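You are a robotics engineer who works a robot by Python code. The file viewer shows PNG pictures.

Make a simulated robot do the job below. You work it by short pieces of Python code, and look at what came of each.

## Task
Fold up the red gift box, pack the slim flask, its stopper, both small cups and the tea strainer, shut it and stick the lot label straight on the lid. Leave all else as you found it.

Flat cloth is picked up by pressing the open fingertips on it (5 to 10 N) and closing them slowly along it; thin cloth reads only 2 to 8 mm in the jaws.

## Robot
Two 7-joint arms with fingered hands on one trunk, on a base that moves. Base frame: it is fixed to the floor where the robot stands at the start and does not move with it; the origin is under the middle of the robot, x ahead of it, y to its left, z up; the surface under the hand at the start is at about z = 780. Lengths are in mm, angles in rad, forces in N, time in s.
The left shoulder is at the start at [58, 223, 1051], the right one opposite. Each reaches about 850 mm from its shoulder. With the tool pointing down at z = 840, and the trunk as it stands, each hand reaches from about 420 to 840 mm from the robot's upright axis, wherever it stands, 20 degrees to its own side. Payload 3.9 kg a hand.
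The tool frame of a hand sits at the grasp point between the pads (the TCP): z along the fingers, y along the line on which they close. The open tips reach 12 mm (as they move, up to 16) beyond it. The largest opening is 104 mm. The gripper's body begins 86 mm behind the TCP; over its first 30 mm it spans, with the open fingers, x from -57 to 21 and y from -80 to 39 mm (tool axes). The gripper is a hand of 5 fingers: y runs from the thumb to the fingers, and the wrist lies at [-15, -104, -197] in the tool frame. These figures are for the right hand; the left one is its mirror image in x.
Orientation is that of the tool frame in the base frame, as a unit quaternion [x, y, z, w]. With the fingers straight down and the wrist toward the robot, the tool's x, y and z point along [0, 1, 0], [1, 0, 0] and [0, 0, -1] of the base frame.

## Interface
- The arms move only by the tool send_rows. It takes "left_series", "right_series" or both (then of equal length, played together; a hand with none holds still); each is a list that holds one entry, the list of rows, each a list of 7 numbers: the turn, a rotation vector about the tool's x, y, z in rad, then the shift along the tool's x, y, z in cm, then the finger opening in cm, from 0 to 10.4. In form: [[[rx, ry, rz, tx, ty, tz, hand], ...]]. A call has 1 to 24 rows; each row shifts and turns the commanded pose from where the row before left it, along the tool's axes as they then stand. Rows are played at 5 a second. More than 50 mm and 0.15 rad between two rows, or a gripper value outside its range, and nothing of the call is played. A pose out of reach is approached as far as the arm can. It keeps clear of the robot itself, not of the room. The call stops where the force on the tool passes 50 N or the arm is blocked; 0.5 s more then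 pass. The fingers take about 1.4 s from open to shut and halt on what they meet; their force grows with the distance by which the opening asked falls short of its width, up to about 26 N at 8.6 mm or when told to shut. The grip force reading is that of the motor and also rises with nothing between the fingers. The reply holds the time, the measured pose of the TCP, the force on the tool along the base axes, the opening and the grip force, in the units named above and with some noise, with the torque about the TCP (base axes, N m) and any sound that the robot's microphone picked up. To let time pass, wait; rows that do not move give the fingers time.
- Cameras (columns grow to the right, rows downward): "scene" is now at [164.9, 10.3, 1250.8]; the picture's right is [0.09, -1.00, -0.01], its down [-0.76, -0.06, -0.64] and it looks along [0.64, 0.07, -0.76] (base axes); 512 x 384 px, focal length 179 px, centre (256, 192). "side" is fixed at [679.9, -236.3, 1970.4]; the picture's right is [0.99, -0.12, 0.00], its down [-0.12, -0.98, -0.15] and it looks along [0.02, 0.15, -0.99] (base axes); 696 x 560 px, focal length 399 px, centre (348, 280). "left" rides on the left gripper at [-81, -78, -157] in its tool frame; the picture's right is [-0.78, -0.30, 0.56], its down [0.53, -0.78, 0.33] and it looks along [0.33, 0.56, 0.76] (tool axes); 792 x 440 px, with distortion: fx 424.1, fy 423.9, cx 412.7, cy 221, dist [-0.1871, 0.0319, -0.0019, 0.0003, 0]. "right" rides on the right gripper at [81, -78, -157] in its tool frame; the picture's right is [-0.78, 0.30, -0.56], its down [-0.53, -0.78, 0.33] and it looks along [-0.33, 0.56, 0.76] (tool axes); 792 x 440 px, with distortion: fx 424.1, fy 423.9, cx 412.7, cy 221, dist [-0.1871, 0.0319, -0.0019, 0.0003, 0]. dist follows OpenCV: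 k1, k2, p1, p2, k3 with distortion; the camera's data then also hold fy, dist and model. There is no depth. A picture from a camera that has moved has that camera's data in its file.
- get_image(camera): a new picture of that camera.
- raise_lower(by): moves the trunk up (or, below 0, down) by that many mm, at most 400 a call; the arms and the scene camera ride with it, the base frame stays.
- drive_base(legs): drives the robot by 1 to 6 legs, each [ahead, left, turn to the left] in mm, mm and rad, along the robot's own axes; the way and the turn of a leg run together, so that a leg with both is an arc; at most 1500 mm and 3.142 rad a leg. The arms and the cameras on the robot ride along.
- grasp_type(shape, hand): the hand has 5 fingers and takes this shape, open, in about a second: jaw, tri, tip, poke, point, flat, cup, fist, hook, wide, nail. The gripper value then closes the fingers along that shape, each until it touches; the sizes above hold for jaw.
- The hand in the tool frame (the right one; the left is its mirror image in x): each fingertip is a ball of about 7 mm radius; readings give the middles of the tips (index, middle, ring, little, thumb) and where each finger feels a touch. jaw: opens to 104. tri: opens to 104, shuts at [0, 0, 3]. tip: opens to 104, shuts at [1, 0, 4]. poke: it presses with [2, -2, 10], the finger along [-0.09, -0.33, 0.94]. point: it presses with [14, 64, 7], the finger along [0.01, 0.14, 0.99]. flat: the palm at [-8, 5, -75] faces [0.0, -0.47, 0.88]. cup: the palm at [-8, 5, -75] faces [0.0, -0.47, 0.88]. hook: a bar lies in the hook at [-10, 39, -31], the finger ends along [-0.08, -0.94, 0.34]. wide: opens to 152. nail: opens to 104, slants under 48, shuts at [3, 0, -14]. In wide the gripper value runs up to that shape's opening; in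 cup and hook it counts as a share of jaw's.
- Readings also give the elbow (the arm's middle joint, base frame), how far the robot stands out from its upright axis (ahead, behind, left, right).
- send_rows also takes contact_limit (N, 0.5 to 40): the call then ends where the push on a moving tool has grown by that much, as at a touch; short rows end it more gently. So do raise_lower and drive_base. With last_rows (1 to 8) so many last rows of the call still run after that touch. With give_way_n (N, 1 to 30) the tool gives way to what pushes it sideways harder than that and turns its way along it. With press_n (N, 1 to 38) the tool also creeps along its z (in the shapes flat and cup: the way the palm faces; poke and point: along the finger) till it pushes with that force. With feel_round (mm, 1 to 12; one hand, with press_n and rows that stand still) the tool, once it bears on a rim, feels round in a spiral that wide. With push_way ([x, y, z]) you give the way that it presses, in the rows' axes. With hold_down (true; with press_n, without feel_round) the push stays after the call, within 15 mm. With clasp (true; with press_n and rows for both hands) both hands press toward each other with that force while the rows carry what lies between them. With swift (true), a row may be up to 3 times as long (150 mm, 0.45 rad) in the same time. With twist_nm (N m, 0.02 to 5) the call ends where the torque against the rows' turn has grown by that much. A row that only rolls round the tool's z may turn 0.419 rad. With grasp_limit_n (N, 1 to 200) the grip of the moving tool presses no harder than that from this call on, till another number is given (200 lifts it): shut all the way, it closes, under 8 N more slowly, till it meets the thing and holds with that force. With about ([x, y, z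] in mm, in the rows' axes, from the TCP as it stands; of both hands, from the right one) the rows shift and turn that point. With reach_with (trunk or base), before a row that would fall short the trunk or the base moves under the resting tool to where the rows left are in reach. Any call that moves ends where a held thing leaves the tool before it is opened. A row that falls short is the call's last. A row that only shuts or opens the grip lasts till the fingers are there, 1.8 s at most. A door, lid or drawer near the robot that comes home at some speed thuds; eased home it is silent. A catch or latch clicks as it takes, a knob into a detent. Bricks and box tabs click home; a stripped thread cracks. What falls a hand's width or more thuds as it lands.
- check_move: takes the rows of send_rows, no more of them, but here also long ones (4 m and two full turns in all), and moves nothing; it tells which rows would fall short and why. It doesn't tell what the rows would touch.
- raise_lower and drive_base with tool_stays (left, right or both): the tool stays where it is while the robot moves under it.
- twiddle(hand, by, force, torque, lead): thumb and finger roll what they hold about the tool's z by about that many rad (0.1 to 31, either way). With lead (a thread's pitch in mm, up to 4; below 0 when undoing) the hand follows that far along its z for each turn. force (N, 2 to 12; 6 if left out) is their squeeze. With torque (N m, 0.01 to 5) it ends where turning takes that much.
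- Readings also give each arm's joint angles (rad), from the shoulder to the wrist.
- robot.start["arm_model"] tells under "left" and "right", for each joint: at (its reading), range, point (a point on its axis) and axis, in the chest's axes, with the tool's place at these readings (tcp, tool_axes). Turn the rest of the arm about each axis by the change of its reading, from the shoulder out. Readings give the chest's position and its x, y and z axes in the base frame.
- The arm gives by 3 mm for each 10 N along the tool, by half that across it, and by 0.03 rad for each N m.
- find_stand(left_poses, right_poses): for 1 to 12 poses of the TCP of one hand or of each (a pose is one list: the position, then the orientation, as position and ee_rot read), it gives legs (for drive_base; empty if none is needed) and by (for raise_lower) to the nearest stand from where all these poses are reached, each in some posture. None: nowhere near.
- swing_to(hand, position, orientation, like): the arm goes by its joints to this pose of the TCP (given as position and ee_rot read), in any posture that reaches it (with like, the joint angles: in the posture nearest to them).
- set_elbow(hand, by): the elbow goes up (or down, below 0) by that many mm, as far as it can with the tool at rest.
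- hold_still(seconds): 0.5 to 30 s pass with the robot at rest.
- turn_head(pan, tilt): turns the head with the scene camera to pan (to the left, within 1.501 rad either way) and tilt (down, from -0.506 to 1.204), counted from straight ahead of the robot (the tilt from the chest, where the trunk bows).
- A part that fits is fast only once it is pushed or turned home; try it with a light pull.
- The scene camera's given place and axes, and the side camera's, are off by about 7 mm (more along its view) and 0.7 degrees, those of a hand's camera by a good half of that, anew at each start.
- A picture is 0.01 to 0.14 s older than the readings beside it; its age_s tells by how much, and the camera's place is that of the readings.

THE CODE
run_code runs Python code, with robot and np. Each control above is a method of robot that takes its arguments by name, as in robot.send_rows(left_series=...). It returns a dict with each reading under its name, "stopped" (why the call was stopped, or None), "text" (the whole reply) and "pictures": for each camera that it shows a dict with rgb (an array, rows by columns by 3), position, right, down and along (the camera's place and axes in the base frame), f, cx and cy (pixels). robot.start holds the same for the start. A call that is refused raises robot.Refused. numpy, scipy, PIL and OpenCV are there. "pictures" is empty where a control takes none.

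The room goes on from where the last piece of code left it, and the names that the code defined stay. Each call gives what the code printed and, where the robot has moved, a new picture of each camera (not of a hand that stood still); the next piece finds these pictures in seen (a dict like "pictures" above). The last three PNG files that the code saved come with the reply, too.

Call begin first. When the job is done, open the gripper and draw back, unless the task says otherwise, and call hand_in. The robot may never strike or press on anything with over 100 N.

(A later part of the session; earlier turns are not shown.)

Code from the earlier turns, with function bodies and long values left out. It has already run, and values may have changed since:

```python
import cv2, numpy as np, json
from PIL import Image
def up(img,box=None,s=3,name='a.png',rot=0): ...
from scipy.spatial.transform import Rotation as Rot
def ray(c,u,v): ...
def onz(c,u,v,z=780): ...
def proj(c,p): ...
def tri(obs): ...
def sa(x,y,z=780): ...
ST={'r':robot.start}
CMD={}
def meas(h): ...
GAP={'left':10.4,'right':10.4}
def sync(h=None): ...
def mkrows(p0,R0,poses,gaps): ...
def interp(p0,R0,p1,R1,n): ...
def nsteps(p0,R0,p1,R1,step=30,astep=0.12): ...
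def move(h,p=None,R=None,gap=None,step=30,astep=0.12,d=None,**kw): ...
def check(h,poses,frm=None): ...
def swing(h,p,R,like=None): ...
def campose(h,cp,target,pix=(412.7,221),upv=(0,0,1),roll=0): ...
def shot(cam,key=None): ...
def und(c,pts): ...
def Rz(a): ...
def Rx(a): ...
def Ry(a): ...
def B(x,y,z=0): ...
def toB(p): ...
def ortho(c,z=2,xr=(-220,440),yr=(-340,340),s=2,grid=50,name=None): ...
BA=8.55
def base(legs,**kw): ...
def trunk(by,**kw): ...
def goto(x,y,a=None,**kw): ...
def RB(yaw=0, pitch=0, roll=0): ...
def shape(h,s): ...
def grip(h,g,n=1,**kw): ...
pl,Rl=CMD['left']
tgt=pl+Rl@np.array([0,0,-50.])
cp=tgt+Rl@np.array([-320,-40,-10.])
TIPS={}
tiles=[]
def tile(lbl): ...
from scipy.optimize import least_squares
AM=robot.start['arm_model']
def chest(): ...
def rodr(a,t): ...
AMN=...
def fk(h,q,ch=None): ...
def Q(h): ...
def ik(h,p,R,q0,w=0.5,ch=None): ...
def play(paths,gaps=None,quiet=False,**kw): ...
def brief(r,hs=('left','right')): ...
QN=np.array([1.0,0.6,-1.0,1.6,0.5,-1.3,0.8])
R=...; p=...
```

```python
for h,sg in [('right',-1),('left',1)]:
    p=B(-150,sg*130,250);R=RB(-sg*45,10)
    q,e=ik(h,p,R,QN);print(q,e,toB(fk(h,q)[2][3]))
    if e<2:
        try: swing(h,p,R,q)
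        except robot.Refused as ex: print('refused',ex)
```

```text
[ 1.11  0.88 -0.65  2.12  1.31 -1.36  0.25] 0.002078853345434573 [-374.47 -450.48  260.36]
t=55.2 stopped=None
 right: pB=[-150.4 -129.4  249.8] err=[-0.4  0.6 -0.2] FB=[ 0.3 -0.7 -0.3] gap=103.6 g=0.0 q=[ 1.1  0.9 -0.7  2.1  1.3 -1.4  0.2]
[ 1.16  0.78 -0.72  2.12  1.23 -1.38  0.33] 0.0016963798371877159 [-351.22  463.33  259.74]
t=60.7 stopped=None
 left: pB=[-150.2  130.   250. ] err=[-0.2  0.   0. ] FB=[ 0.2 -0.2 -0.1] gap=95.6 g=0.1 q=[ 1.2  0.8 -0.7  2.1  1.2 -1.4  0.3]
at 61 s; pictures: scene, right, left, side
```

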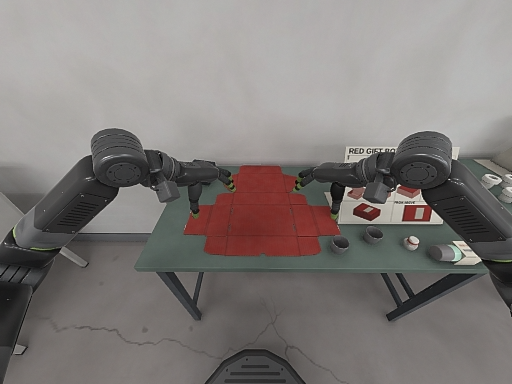

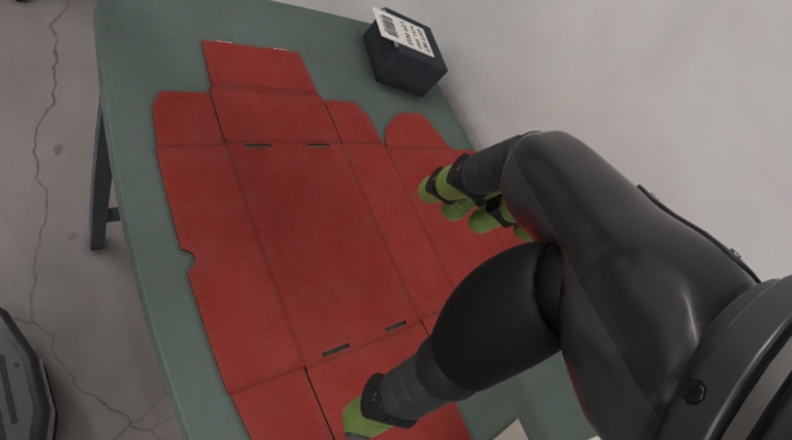

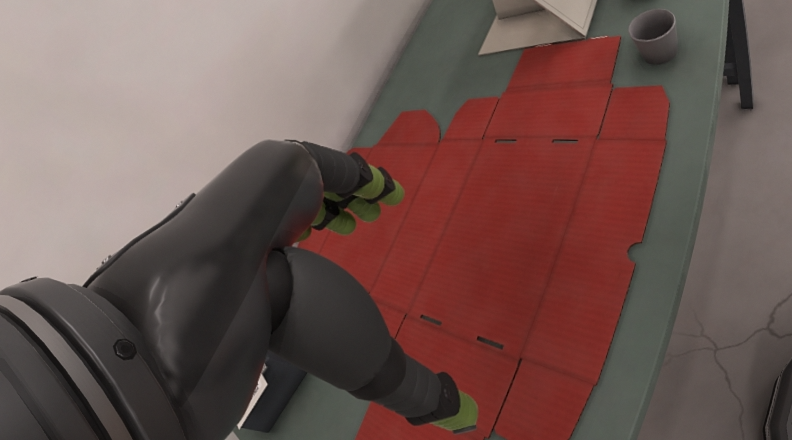

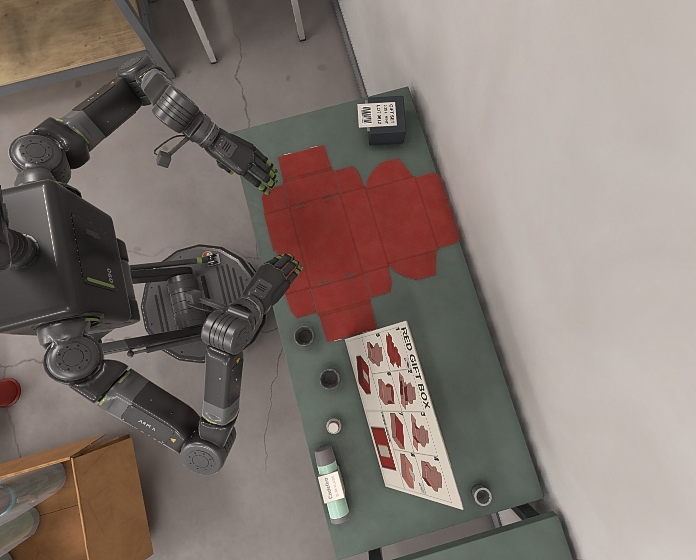

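```python
def touch(h,dist=20,lim=3,way=(0,0,-1),step=2,**kw):
    p0,R0=CMD[h];w=Rz(BA)@np.array(way,float);w/=np.linalg.norm(w)
    n=int(np.ceil(dist/step));return play({h:interp(p0,R0,p0+w*dist,R0,n)},contact_limit=lim,**kw)
def dB(x=0,y=0,z=0): return Rz(BA)@np.array([x,y,z],float)
def still(s=0.6,hs=('left','right')):
    r=robot.hold_still(seconds=s);ST['r']=r;brief(r,hs);return r
move('left',B(25,75,100),RB(-70),gap=6)
move('left',B(25,75,25))
r=touch('left',20,3);print(r['text'])
shape('right','nail')
move('right',B(-150,-70,100),RB(0,0),gap=4.4)
move('right',B(-155,-70,15))
```

```text
t=64.8 stopped=None
 left: pB=[ 23.1  73.4 100.7] err=[-1.9 -1.6  0.7] FB=[-0.4  0.4  0.2] gap=59.5 g=0.0 q=[ 1.3  0.2 -0.9  0.9  1.4 -1.3 -0.7]
t=66.1 stopped=None
 left: pB=[24.1 74.7 24.3] err=[-0.9 -0.3 -0.7] FB=[-0.  -0.8  0. ] gap=59.5 g=0.1 q=[ 1.2  0.2 -0.9  0.8  1.3 -1.2 -0.9]
t=68.1 stopped=stopped in row 8 (left hand): the force on the tool changed by as much as was asked; the commanded pose now lies on the row's line, as far along as the tool got
 left: pB=[25.2 73.9 15.9] err=[0. 0. 0.] FB=[ 0.3 -0.3  1.6] gap=59.4 g=0.0 q=[ 1.2  0.2 -0.9  0.8  1.3 -1.2 -0.9]
  | left_touch: [-, [8.1, 36.2, 12.3], -, -, -]
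  | stopped in row 8 (left hand): the force on the tool changed by as much as was asked; the commanded pose now lies on the row's line, as far along as the tool got
time_s: 68.1
left_position: [657.1, 156.6, 795.9]
left_ee_rot: [0.969, 0.246, 0.0, -0.001]
left_contact_force: [0.3, -0.3, 1.6]
left_ft_torque: [-0.07, -0.05, -0.03]
left_finger_gap: 59.4
left_gripper_force: 0.0
left_shape: jaw
left_fingertips: [[-5.9, 36.8, 3.2], [10.9, 36.0, 3.9], [26.8, 38.6, 0.9], [41.9, 37.5, -10.7], [0.2, -37.9, 2.4]]
left_touch: [-, [8.1, 36.2, 12.3], -, -, -]
left_joint angles: [1.161, 0.195, -0.911, 0.808, 1.34, -1.157, -0.881]
left_elbow: [323.8, 328.1, 998.3]
right_position: [514.3, -70.6, 1028.4]
right_ee_rot: [0.313, 0.946, 0.083, 0.024]
right_contact_force: [-0.1, -0.6, -0.8]
right_ft_torque: [-0.01, 0.01, -0.03]
right_finger_gap: 103.6
right_gripper_force: 0.1
right_shape: jaw
right_fingertips: [[5.9, 58.5, 2.8], [-10.7, 59.0, 3.7], [-28.5, 59.0, 0.5], [-42.5, 56.6, -19.2], [-0.2, -58.6, 2.2]]
right_joint angles: [1.112, 0.899, -0.654, 2.126, 1.325, -1.349, 0.246]
right_elbow: [337.6, -418.9, 1043.1]
left joints allow a turn about the tool's z of: [0.349, -2.443]
trunk travel left (down, up): [-254.0, 137.0]
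robot x, y, heading: [48.2, 14.9, 0.148]
stands out: [693.0, 391.0, 350.0, 552.0]
chest position: [37.2, 8.4, 1138.4]
chest axes: [[0.9861, 0.1506, -0.0708], [-0.1509, 0.9885, 0.0009], [0.0701, 0.0098, 0.9975]]
head pan, tilt: [0.002, 0.651]
stopped in row 8 (left hand): the force on the tool changed by as much as was asked; the commanded pose now lies on the row's line, as far along as the tool got
t=71.0 stopped=None
 right: pB=[-151.4  -68.5  100.6] err=[-1.4  1.5  0.6] FB=[-0.3  0.7  0.7] gap=43.8 g=0.1 q=[ 1.   0.5 -1.   2.1  0.5 -1.8  1.2]
  | left_touch: [-, [9.0, 37.7, 12.9], -, -, -]
t=72.0 stopped=None
 right: pB=[-156.1  -68.1   14.3] err=[-1.1  1.9 -0.7] FB=[-0.7 -0.2  0.1] gap=44.0 g=0.1 q=[ 0.8  0.6 -1.1  2.1  0.3 -1.6  1.2]
  | left_touch: [[-10.0, 39.3, 11.6], -, -, -, -]
at 72 s; pictures: scene, right, left, side
```

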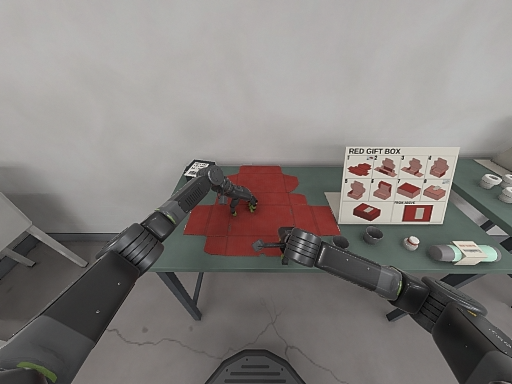

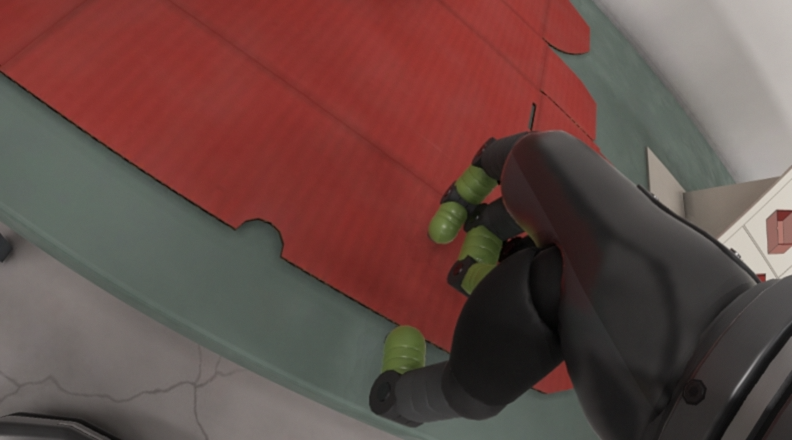

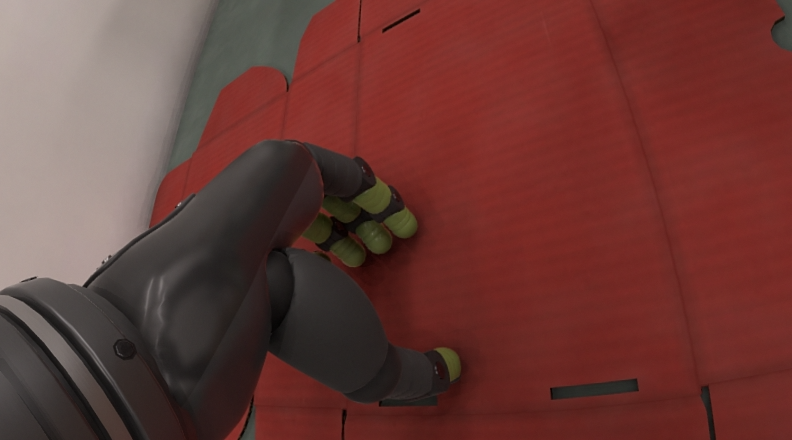

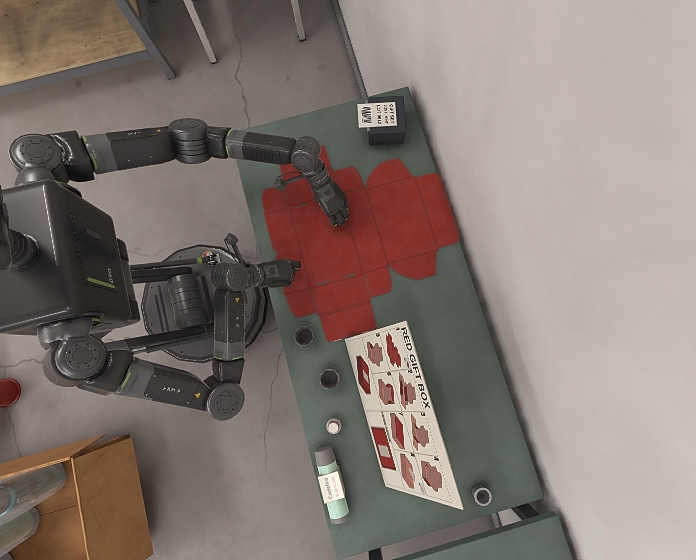

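```python
move('left',d=[0,0,-4])
move('right',B(-149,-70,8),RB(0,10))
r=touch('right',16,2,step=1);print(r['right_fingertips'])
still()
```

```text
t=72.7 stopped=None
 left: pB=[26.4 75.7 14.5] err=[1.2 1.7 2.6] FB=[-1.5  1.4  7.4] gap=59.7 g=0.0 q=[ 1.2  0.2 -0.9  0.8  1.3 -1.2 -0.9]
  | left_touch: [[-10.1, 38.8, 12.0], [8.9, 37.1, 12.3], -, -, -]
t=74.4 stopped=None
 right: pB=[-149.2  -69.3    7.9] err=[-0.2  0.7 -0.1] FB=[0.2 0.2 0.6] gap=44.0 g=0.1 q=[ 0.8  0.6 -1.2  2.1  0.1 -1.5  1.3]
  | left_touch: [-, [8.4, 36.7, 12.5], -, -, [-3.9, -42.9, 13.4]]
t=77.3 stopped=stopped in row 12 (right hand): the force on the tool changed by as much as was asked; the commanded pose now lies on the row's line, as far along as the tool got
 right: pB=[-150.9  -68.3   -1.7] err=[0. 0. 0.] FB=[-0.3  0.3  0.7] gap=44.0 g=0.1 q=[ 0.7  0.6 -1.2  2.1  0.1 -1.5  1.3]
  | left_touch: [-, [7.7, 36.7, 12.6], -, -, -]
  | right_touch: [-, -, -, -, [-2.9, -33.5, -6.9]]
  | stopped in row 12 (right hand): the force on the tool changed by as much as was asked; the commanded pose now lies on the row's line, as far along as the tool got
[[0.9, 29.0, -14.0], [-8.5, -4.0, -47.5], [-25.0, -6.9, -56.2], [-35.5, -8.2, -62.0], [1.1, -29.4, -15.4]]
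t=77.9 stopped=None
 left: pB=[25.3 73.4 16.8] err=[ 0.1 -0.5  4.9] FB=[-0.2  0.8  1.7] gap=60.1 g=0.1 q=[ 1.2  0.2 -0.9  0.8  1.3 -1.2 -0.9]
 right: pB=[-151.   -68.3   -1.6] err=[-0.1 -0.1  0.1] FB=[0.3 0.3 1.3] gap=44.0 g=0.0 q=[ 0.7  0.6 -1.2  2.1  0.1 -1.5  1.3]
  | left_touch: [-, [7.5, 37.5, 11.9], -, -, -]
  | right_touch: [-, -, -, -, [-2.9, -32.6, -6.6]]
at 78 s; pictures: scene, right, side
```

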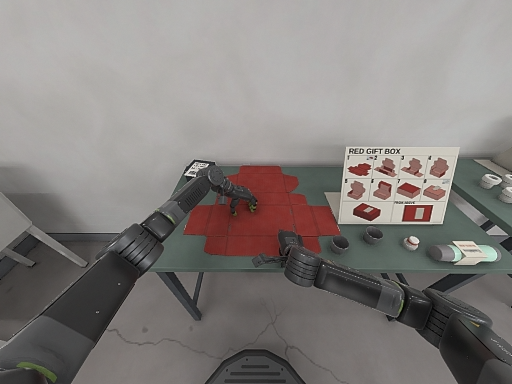

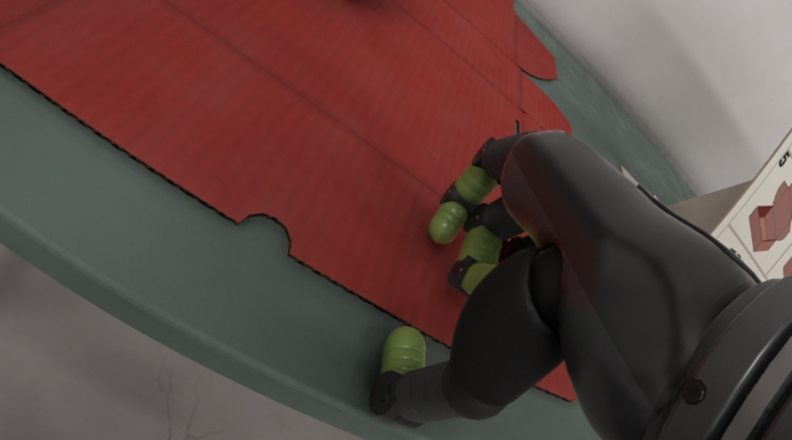

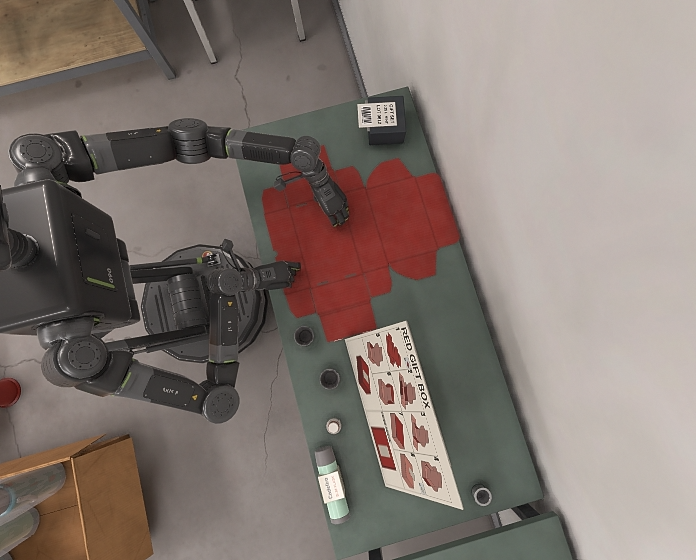

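```python
def hold(h,n=8,**kw):
    sync(h);return play({h:[CMD[h]]*4},press_n=n,hold_down=True,**kw)
def about(h,pt_tool,R1,d=(0,0,0),**kw):
    p0,R0=CMD[h];pt=np.array(pt_tool,float);w=p0+R0@pt
    n=nsteps(p0,R0,p0+np.array(d,float),R1,kw.pop('step',10),kw.pop('astep',0.08))
    ps=[(q-R@pt,R) for q,R in interp(w,R0,w+np.array(d,float),R1,n)]
    return play({h:ps},**kw)
hold('left',10)
about('right',[0,-30,-7],RB(0,4),d=[0,0,-0.5])
still()
r=touch('right',20,5,way=(1,0,0),step=2)
c=shot('right');up(c['rgb'],(200,150,600,440),3,'a.png')
```

```text
t=79.0 stopped=None
 left: pB=[26.2 73.  15.2] err=[0. 0. 0.] FB=[-1.3 -0.2 10.2] gap=60.1 g=0.1 q=[ 1.2  0.2 -0.9  0.8  1.3 -1.2 -0.9]
  | left_touch: [-, [8.1, 35.7, 12.5], -, -, [-4.2, -42.6, 11.5]]
  | right_touch: [-, -, -, -, [-3.2, -32.6, -7.1]]
t=79.9 stopped=None
 right: pB=[-150.7  -68.9   -5.1] err=[ 0.5 -0.7  0.1] FB=[0.1 0.5 2. ] gap=44.0 g=0.2 q=[ 0.8  0.6 -1.2  2.   0.2 -1.5  1.2]
  | left_touch: [-, [8.5, 35.7, 12.0], -, -, [-3.5, -43.1, 12.2]]
  | right_touch: [-, -, -, -, [-2.6, -31.8, -7.3]]
t=80.5 stopped=None
 left: pB=[24.9 74.2 14.6] err=[-1.2  1.2 -0.6] FB=[-0.5  1.1 10.2] gap=57.5 g=3.1 q=[ 1.2  0.2 -0.9  0.8  1.3 -1.2 -0.9]
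 right: pB=[-150.7  -68.8   -5.2] err=[ 0.6 -0.6  0. ] FB=[ 0.9 -0.   2.6] gap=44.0 g=0.1 q=[ 0.8  0.6 -1.2  2.   0.2 -1.5  1.2]
  | left_touch: [[-10.4, 36.2, 12.3], -, -, -, [-4.0, -42.3, 11.1]]
  | right_touch: [-, -, -, -, [-2.8, -32.9, -7.2]]
t=82.7 stopped=stopped in row 9 (right hand): the force on the tool changed by as much as was asked; the commanded pose now lies on the row's line, as far along as the tool got
 right: pB=[-137.9  -69.6   -4.1] err=[0. 0. 0.] FB=[-2.3 -0.2 -0.2] gap=44.1 g=0.1 q=[ 0.8  0.6 -1.2  2.   0.2 -1.5  1.2]
  | left_touch: [[-9.9, 38.2, 12.5], -, -, -, [-3.4, -42.1, 10.4]]
  | right_touch: [-, -, -, -, [-1.9, -24.1, -7.2]]
  | stopped in row 9 (right hand): the force on the tool changed by as much as was asked; the commanded pose now lies on the row's line, as far along as the tool got
at 83 s; pictures: scene, right, side, a.png
```

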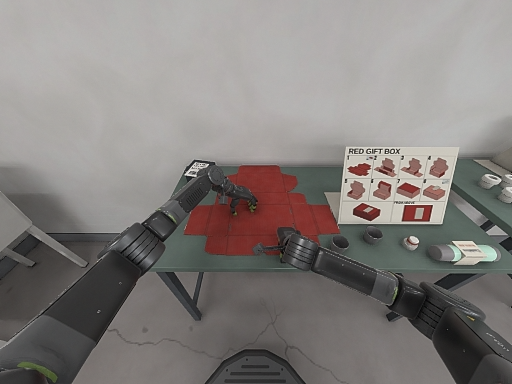

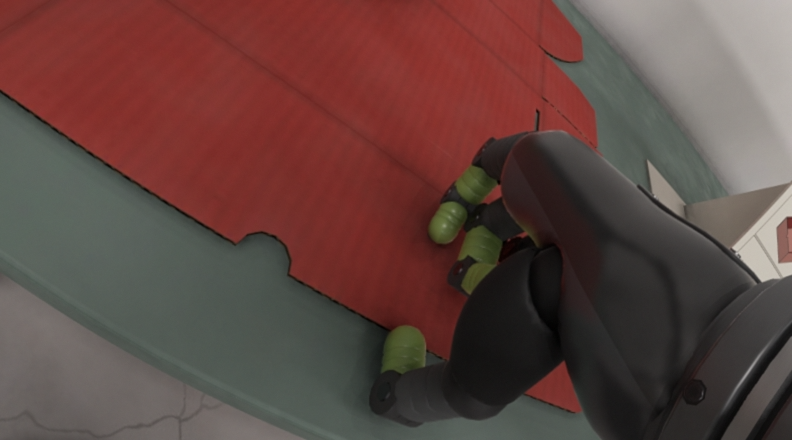

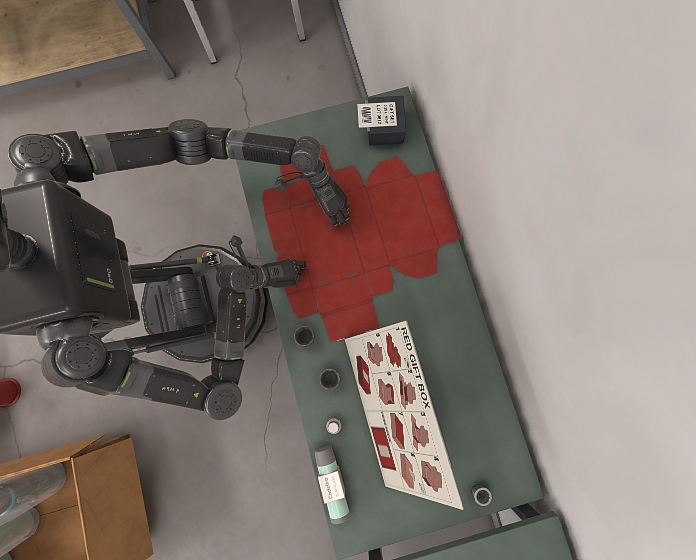

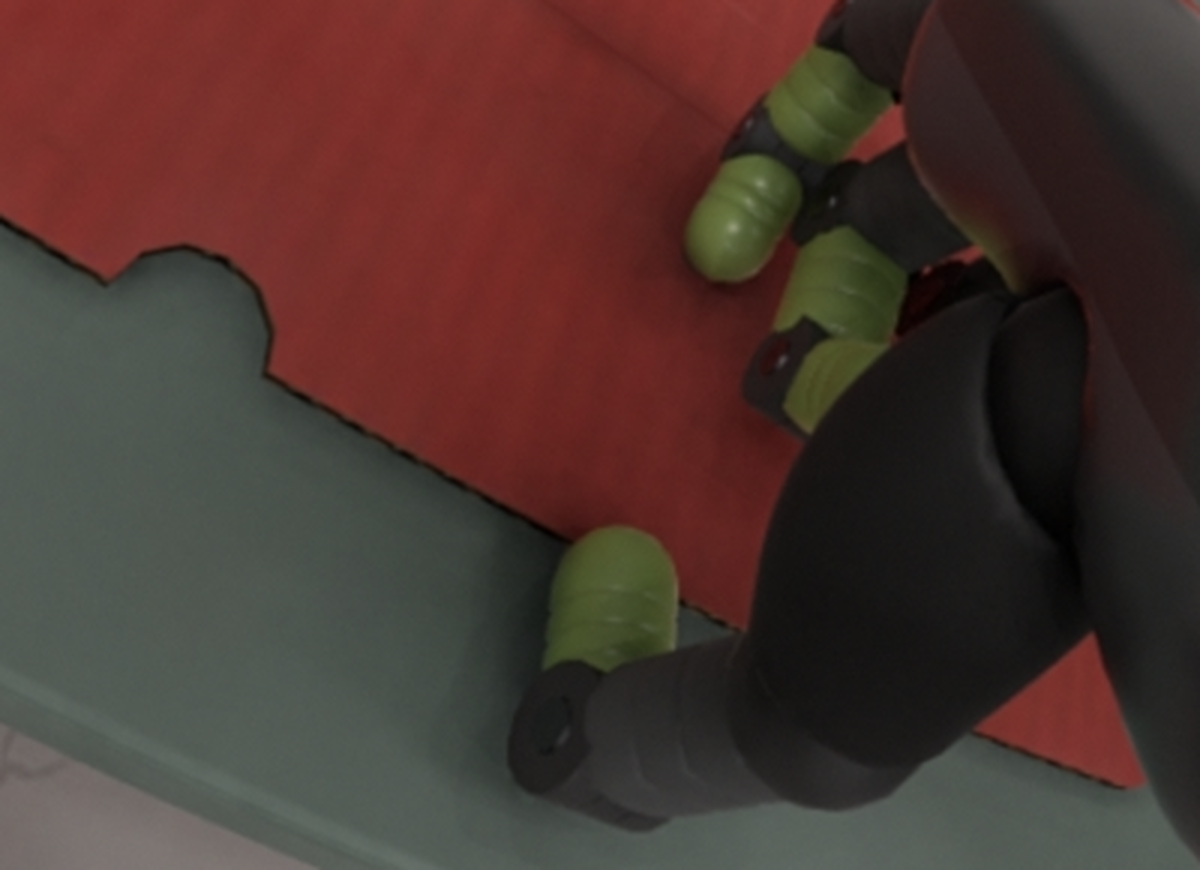

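```python
def arcpath(h,hinge,axis,ang,n,pt_tool,rotfrac=0.0,dr=0.0):
    # move tool point pt about hinge line (box frame), tool turns by rotfrac of the angle
    p0,R0=CMD[h];pt=np.array(pt_tool,float);w=p0+R0@pt
    H=B(*hinge);a=dB(*axis);a/=np.linalg.norm(a);v=w-H;va=a*(v@a);vr=v-va;r0=np.linalg.norm(vr);out=[]
    for k in range(1,n+1):
        t=np.radians(ang)*k/n;R=rodr(a,t*rotfrac)@R0
        q=H+va+rodr(a,t)@vr*(r0+dr*k/n)/r0;out.append((q-R@pt,R))
    return out
ps=arcpath('right',(-80,0,2),(0,1,0),15,8,[0,-24,-7.2],0.5,-1.5)
r=play({'right':ps},contact_limit=8)
still()
c=shot('right');up(c['rgb'],(200,150,600,440),3,'a.png')
```

```text
t=84.7 stopped=None
 right: pB=[-134.6  -69.2   12.3] err=[ 0.1  0.4 -1.4] FB=[ 0.8 -0.2 -0.4] gap=44.3 g=0.0 q=[ 0.9  0.5 -1.1  1.9  0.4 -1.6  1.1]
  | left_touch: [[-9.9, 38.6, 10.9], -, -, -, [-3.9, -42.1, 11.4]]
t=85.3 stopped=None
 left: pB=[27.5 73.9 14.6] err=[ 1.4  0.9 -0.6] FB=[-0.4  0.7  9.7] gap=58.4 g=0.4 q=[ 1.2  0.2 -0.9  0.8  1.3 -1.2 -0.9]
 right: pB=[-134.7  -69.3   12.2] err=[ 0.1  0.3 -1.5] FB=[0.  0.8 0. ] gap=44.3 g=0.1 q=[ 0.9  0.5 -1.1  1.9  0.4 -1.6  1.1]
  | left_touch: [[-9.8, 37.7, 12.2], -, -, -, [-2.8, -42.2, 11.2]]
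at 85 s; pictures: scene, right, side, a.png
```

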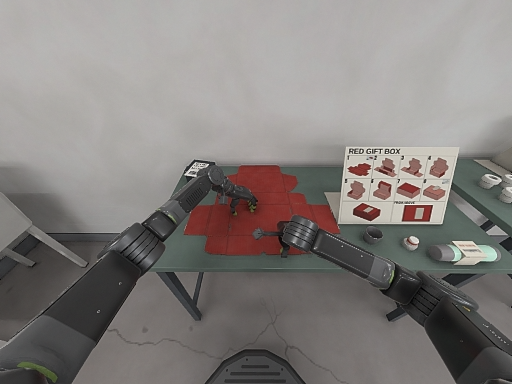

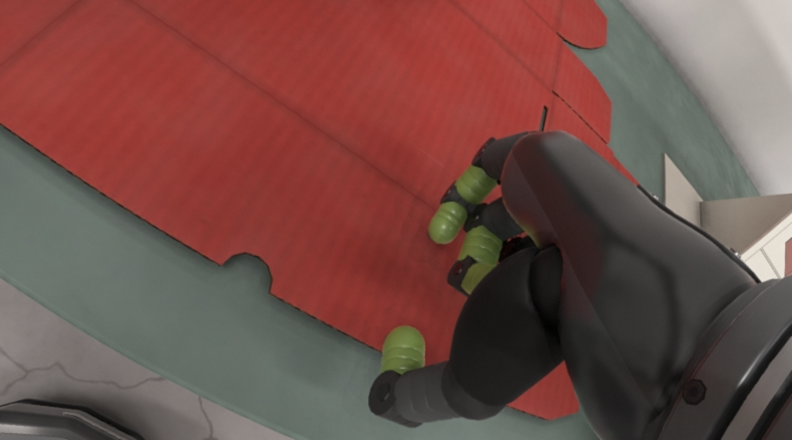

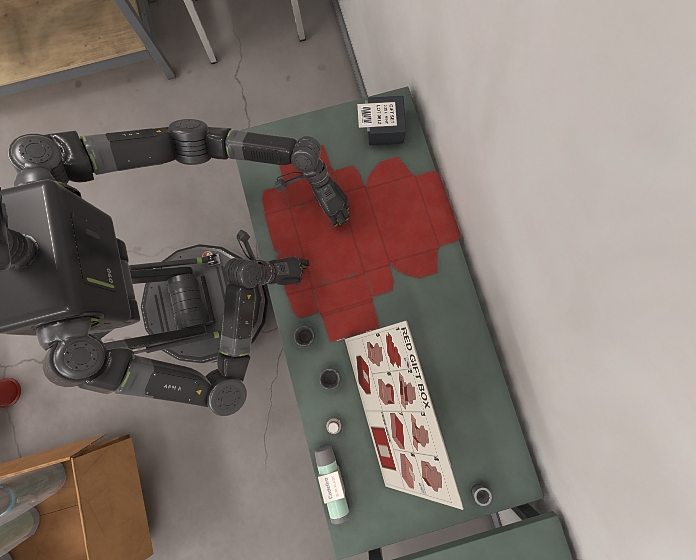

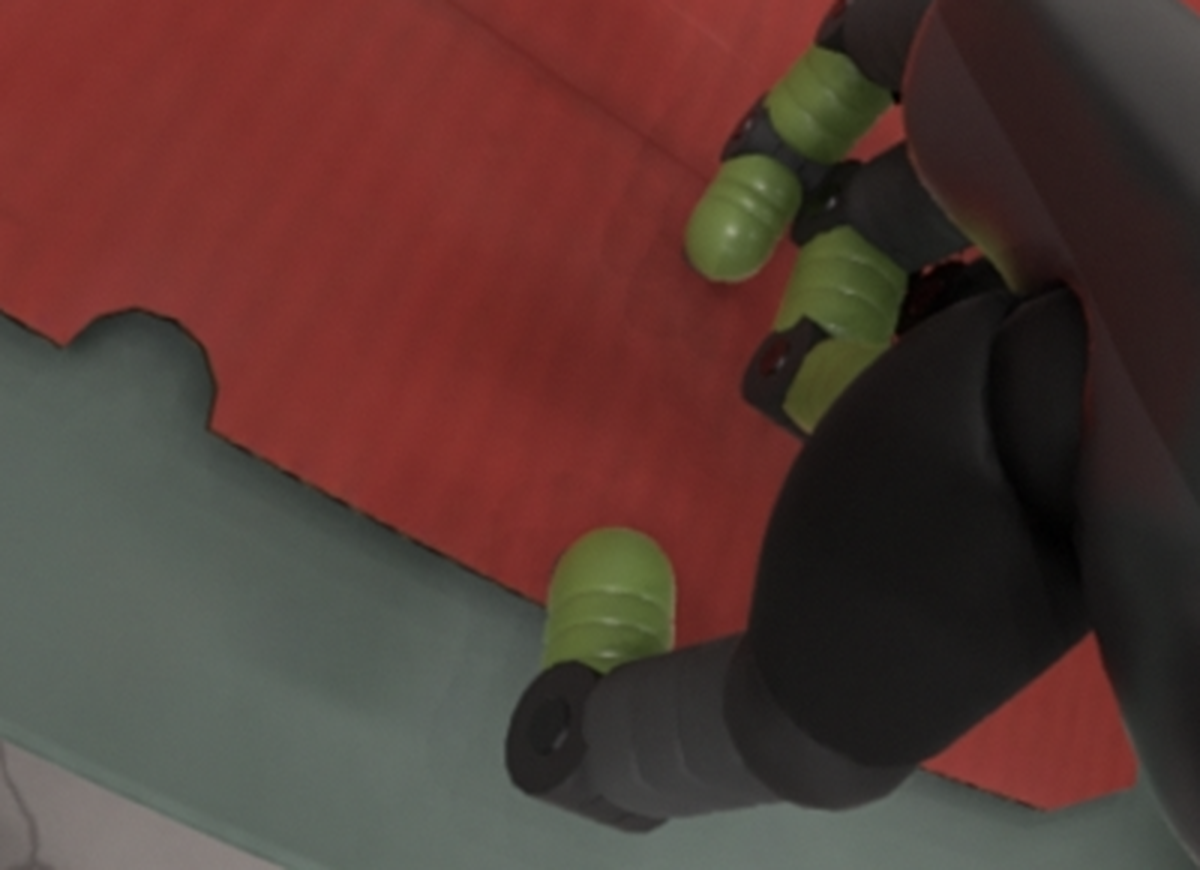

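```python
HX,HY,HW=81.5,132.7,81.0
def mir(P_,sx=1,sy=1): return [(x*sx,y*sy) for x,y in P_]
PAN={}
PAN['base']=(None,None,None,[(-HX,-HY),(HX,-HY),(HX,HY),(-HX,HY)])
notch=[(-162.5+10.5*np.sin(a),10.5*np.cos(a)) for a in np.linspace(0,np.pi,7)]
PAN['F']=('base',(-HX,0),(0,1,0),[(-HX,-129.5),(-HX,129.5),(-162.5,129.5)]+notch+[(-162.5,-129.5)])
PAN['K']=('base',(HX,0),(0,-1,0),[(HX,-129.5),(HX,129.5),(162,129.5),(162,-129.5)])
PAN['lid']=('K',(162,0),(0,-1,0),[(162,-122.5),(162,122.5),(321,122.5),(321,-122.5)])
PAN['T']=('lid',(321,0),(0,-1,0),[(321,-118),(321,118),(376,118),(390,112),(396,98),(396,-98),(390,-112),(376,-118)])
ear=[(84,129.5),(84,204),(87,207),(144,207),(156.5,181),(160,129.5)]
for n,s in [('L',1),('R',-1)]:
    PAN['eF'+n]=('F',(0,s*129.5),(s,0,0),mir(ear,-1,s))
    PAN['eK'+n]=('K',(0,s*129.5),(s,0,0),mir(ear,1,s))
    PAN['S'+n]=('base',(0,s*HY),(s,0,0),mir([(-83,HY),(83,HY),(83,213.7),(-83,213.7)],1,s))
    PAN['t'+n]=('S'+n,(0,s*213.7),(s,0,0),mir([(-79,213.7),(79,213.7),(79,222.3),(-79,222.3)],1,s))
    PAN['i'+n]=('t'+n,(0,s*222.3),(s,0,0),mir([(-79,222.3),(79,222.3),(76,300),(-76,300)],1,s))
    PAN['d'+n]=('lid',(0,s*122.5),(s,0,0),mir([(163,122.5),(167,138),(178,155),(200,176),(229,194.5),(289,194.5),(313,122.5)],1,s))
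BX={k:0. for k in PAN if k!='base'};BX.update(x=0.,y=0.,a=0.,z=0.,rx=0.,ry=0.)
ZH=2.0
def frames(S_=None):
    S_=S_ or BX;T={}
    R=Rz(BA+S_['a'])@Ry(S_['ry'])@Rx(S_['rx']);T['base']=(R,B(S_['x'],S_['y'],ZH+S_['z']))
    for k,(par,hp,ax,_) in PAN.items():
        if par is None: continue
        Rp,tp=T[par];Rl=rodr(np.array(ax,float),np.radians(S_[k]));h=np.array([*hp,0.])
        T[k]=(Rp@Rl,tp+Rp@(h-Rl@h))
    return T
def ppt(k,x,y,z=0,S_=None):
    R,t=frames(S_)[k];return t+R@np.array([x,y,z],float)
def overlay(c,S_=None,s=2,box=None,name=None,only=None):
    im=cv2.resize(c['rgb'],None,fx=s,fy=s,interpolation=cv2.INTER_CUBIC);T=frames(S_)
    for k,(par,hp,ax,pl) in PAN.items():
        if only and k not in only: continue
        R,t=T[k];pl=np.array([[*p,0] for p in pl],float)@R.T+t
        for a,b in zip(pl,np.roll(pl,-1,0)):
            pts=a+(b-a)*np.linspace(0,1,max(2,int(np.linalg.norm(b-a)/5)))[:,None]
            q=pts-c['position'];Z=q@c['along'];ok=(Z>10)&(np.linalg.norm(q,axis=1)<Z*1.9)
            for (u,v),o in zip(proj(c,pts),ok):
                if o: cv2.circle(im,(int((u+.5)*s-.5),int((v+.5)*s-.5)),1,(0,255,255),-1)
    if box: im=im[int(box[1]*s):int(box[3]*s),int(box[0]*s):int(box[2]*s)]
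    if name: Image.fromarray(im).save(name)
    return im
cl=shot('left');cs=shot('side')
overlay(c,name='a.png');overlay(cl,name='b.png');
```

```text
at 85 s; pictures: a.png, b.png
```

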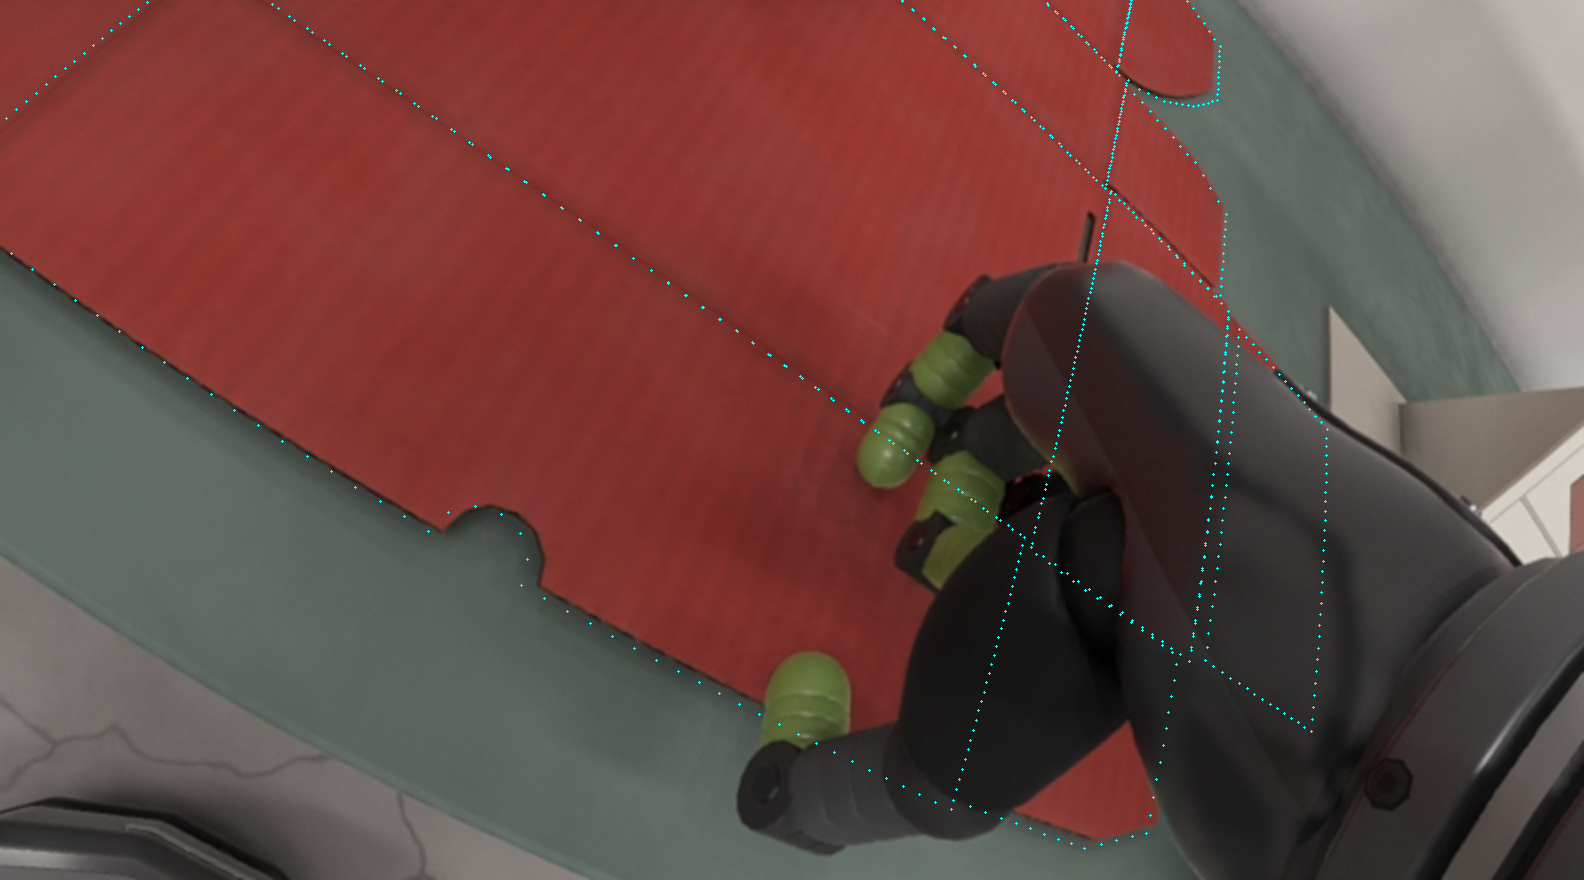

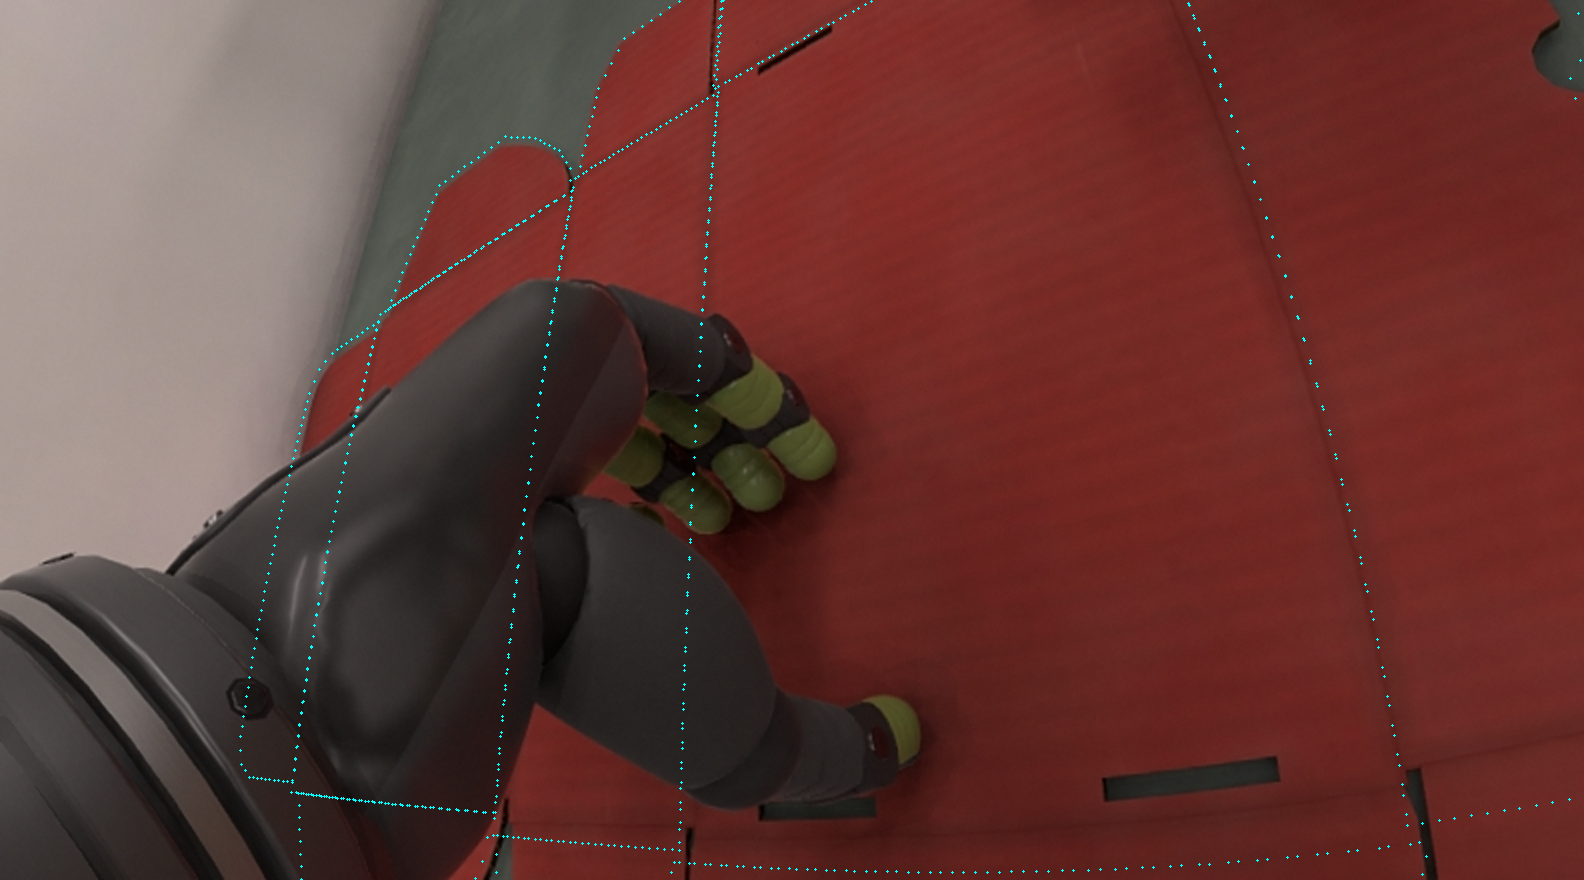

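```python
move('right',B(-152,-70,12),quiet=True)
move('right',B(-152,-70,-3),RB(0,4),step=8)
r=touch('right',6,1.5,step=1)
r=touch('right',24,3,way=(1,0,0),step=2)
c=shot('right');up(c['rgb'],(200,150,600,440),3,'a.png')
```

```text
t=86.6 stopped=None
 right: pB=[-152.7  -70.3   -2.5] err=[-0.7 -0.3  0.5] FB=[ 0.4 -0.7  0.3] gap=44.3 g=0.1 q=[ 0.8  0.6 -1.2  2.   0.2 -1.5  1.2]
  | left_touch: [[-8.9, 38.2, 10.7], -, -, -, [-3.5, -42.0, 11.5]]
t=87.8 stopped=stopped in row 4 (right hand): the force on the tool changed by as much as was asked; the commanded pose now lies on the row's line, as far along as the tool got
 right: pB=[-152.9  -69.7   -4.3] err=[0. 0. 0.] FB=[-0.3  0.5  0.4] gap=44.0 g=0.1 q=[ 0.8  0.6 -1.2  2.   0.2 -1.5  1.2]
  | left_touch: [[-10.1, 38.0, 10.8], -, -, -, [-2.7, -41.7, 10.1]]
  | stopped in row 4 (right hand): the force on the tool changed by as much as was asked; the commanded pose now lies on the row's line, as far along as the tool got
t=90.3 stopped=stopped in row 10 (right hand): the force on the tool changed by as much as was asked; the commanded pose now lies on the row's line, as far along as the tool got
 right: pB=[-137.2  -69.    -4.5] err=[0. 0. 0.] FB=[0.6 0.  0.2] gap=44.0 g=0.1 q=[ 0.8  0.6 -1.1  2.   0.2 -1.5  1.2]
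  | left_touch: [[-10.3, 37.9, 10.7], -, -, -, [-2.4, -41.6, 11.5]]
  | stopped in row 10 (right hand): the force on the tool changed by as much as was asked; the commanded pose now lies on the row's line, as far along as the tool got
at 90 s; pictures: scene, right, side, a.png
```

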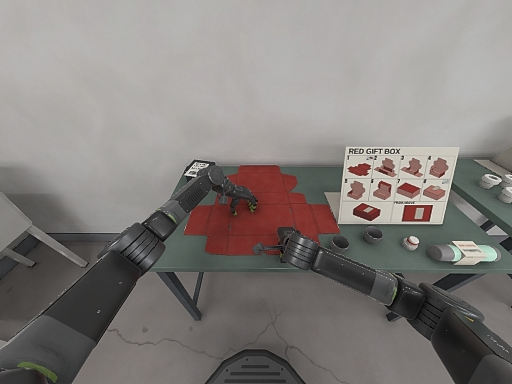

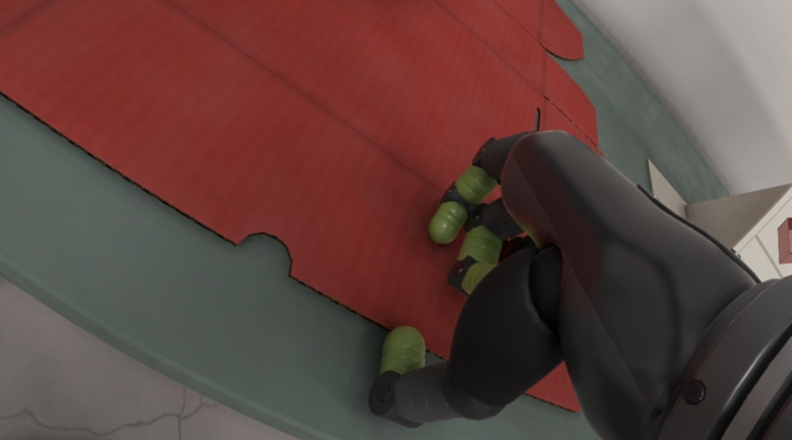

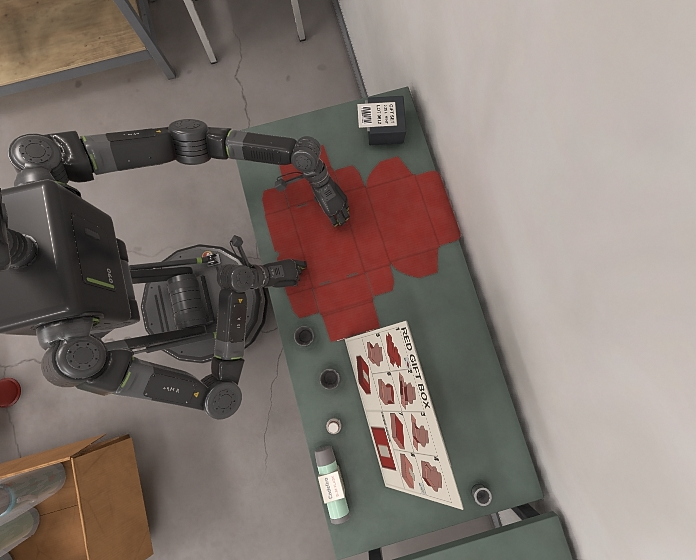

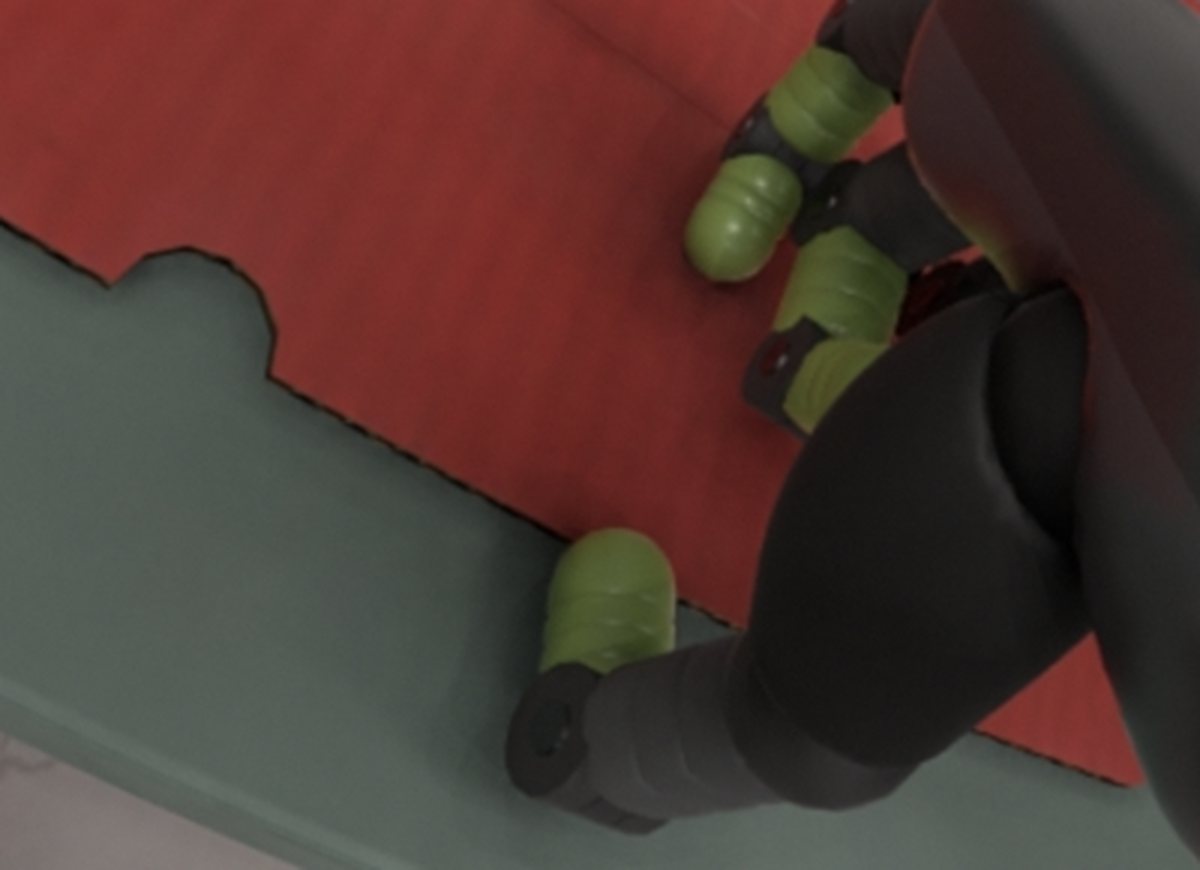

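```python
hold('left',22)
move('right',d=dB(-4,0,0),quiet=True)
about('right',[0,-26,-7],RB(0,3),quiet=True)
r=play({'right':[CMD['right']]*4},press_n=4)
p0,R0=CMD['right']
r=play({'right':interp(p0,R0,p0+dB(9,0,0),R0,9)+[(p0+dB(9,0,0),R0)]*2},press_n=4)
c=shot('right');up(c['rgb'],(200,150,600,440),3,'a.png')
```

```text
t=91.2 stopped=None
 left: pB=[25.6 72.7 13. ] err=[0. 0. 0.] FB=[ 0.2  0.2 20.5] gap=58.4 g=0.8 q=[ 1.2  0.2 -0.9  0.8  1.3 -1.1 -0.9]
  | left_touch: [[-9.5, 36.5, 11.4], [7.5, 36.5, 11.6], -, -, [-2.5, -43.4, 10.6]]
t=93.8 stopped=None
 right: pB=[-142.4  -70.7   -5.4] err=[0. 0. 0.] FB=[ 0.7 -0.3  4.6] gap=44.1 g=0.0 q=[ 0.8  0.6 -1.1  2.   0.2 -1.5  1.2]
  | left_touch: [[-9.9, 37.3, 11.5], [7.2, 36.5, 11.4], -, -, [-2.6, -43.6, 11.5]]
  | right_touch: [[5.5, 26.4, -7.1], -, -, -, [-2.1, -30.7, -7.2]]
t=96.6 stopped=None
 right: pB=[-134.4  -68.6   -4.9] err=[0. 0. 0.] FB=[-7.3 -2.3  3.3] gap=45.3 g=0.0 q=[ 0.8  0.5 -1.1  2.   0.2 -1.5  1.2]
  | left_touch: [[-9.7, 37.2, 10.7], [6.9, 36.2, 10.5], -, -, [-3.5, -42.8, 11.0]]
  | right_touch: [-, -, -, -, [-0.8, -26.5, -7.5]]
at 97 s; pictures: scene, side, a.png
```

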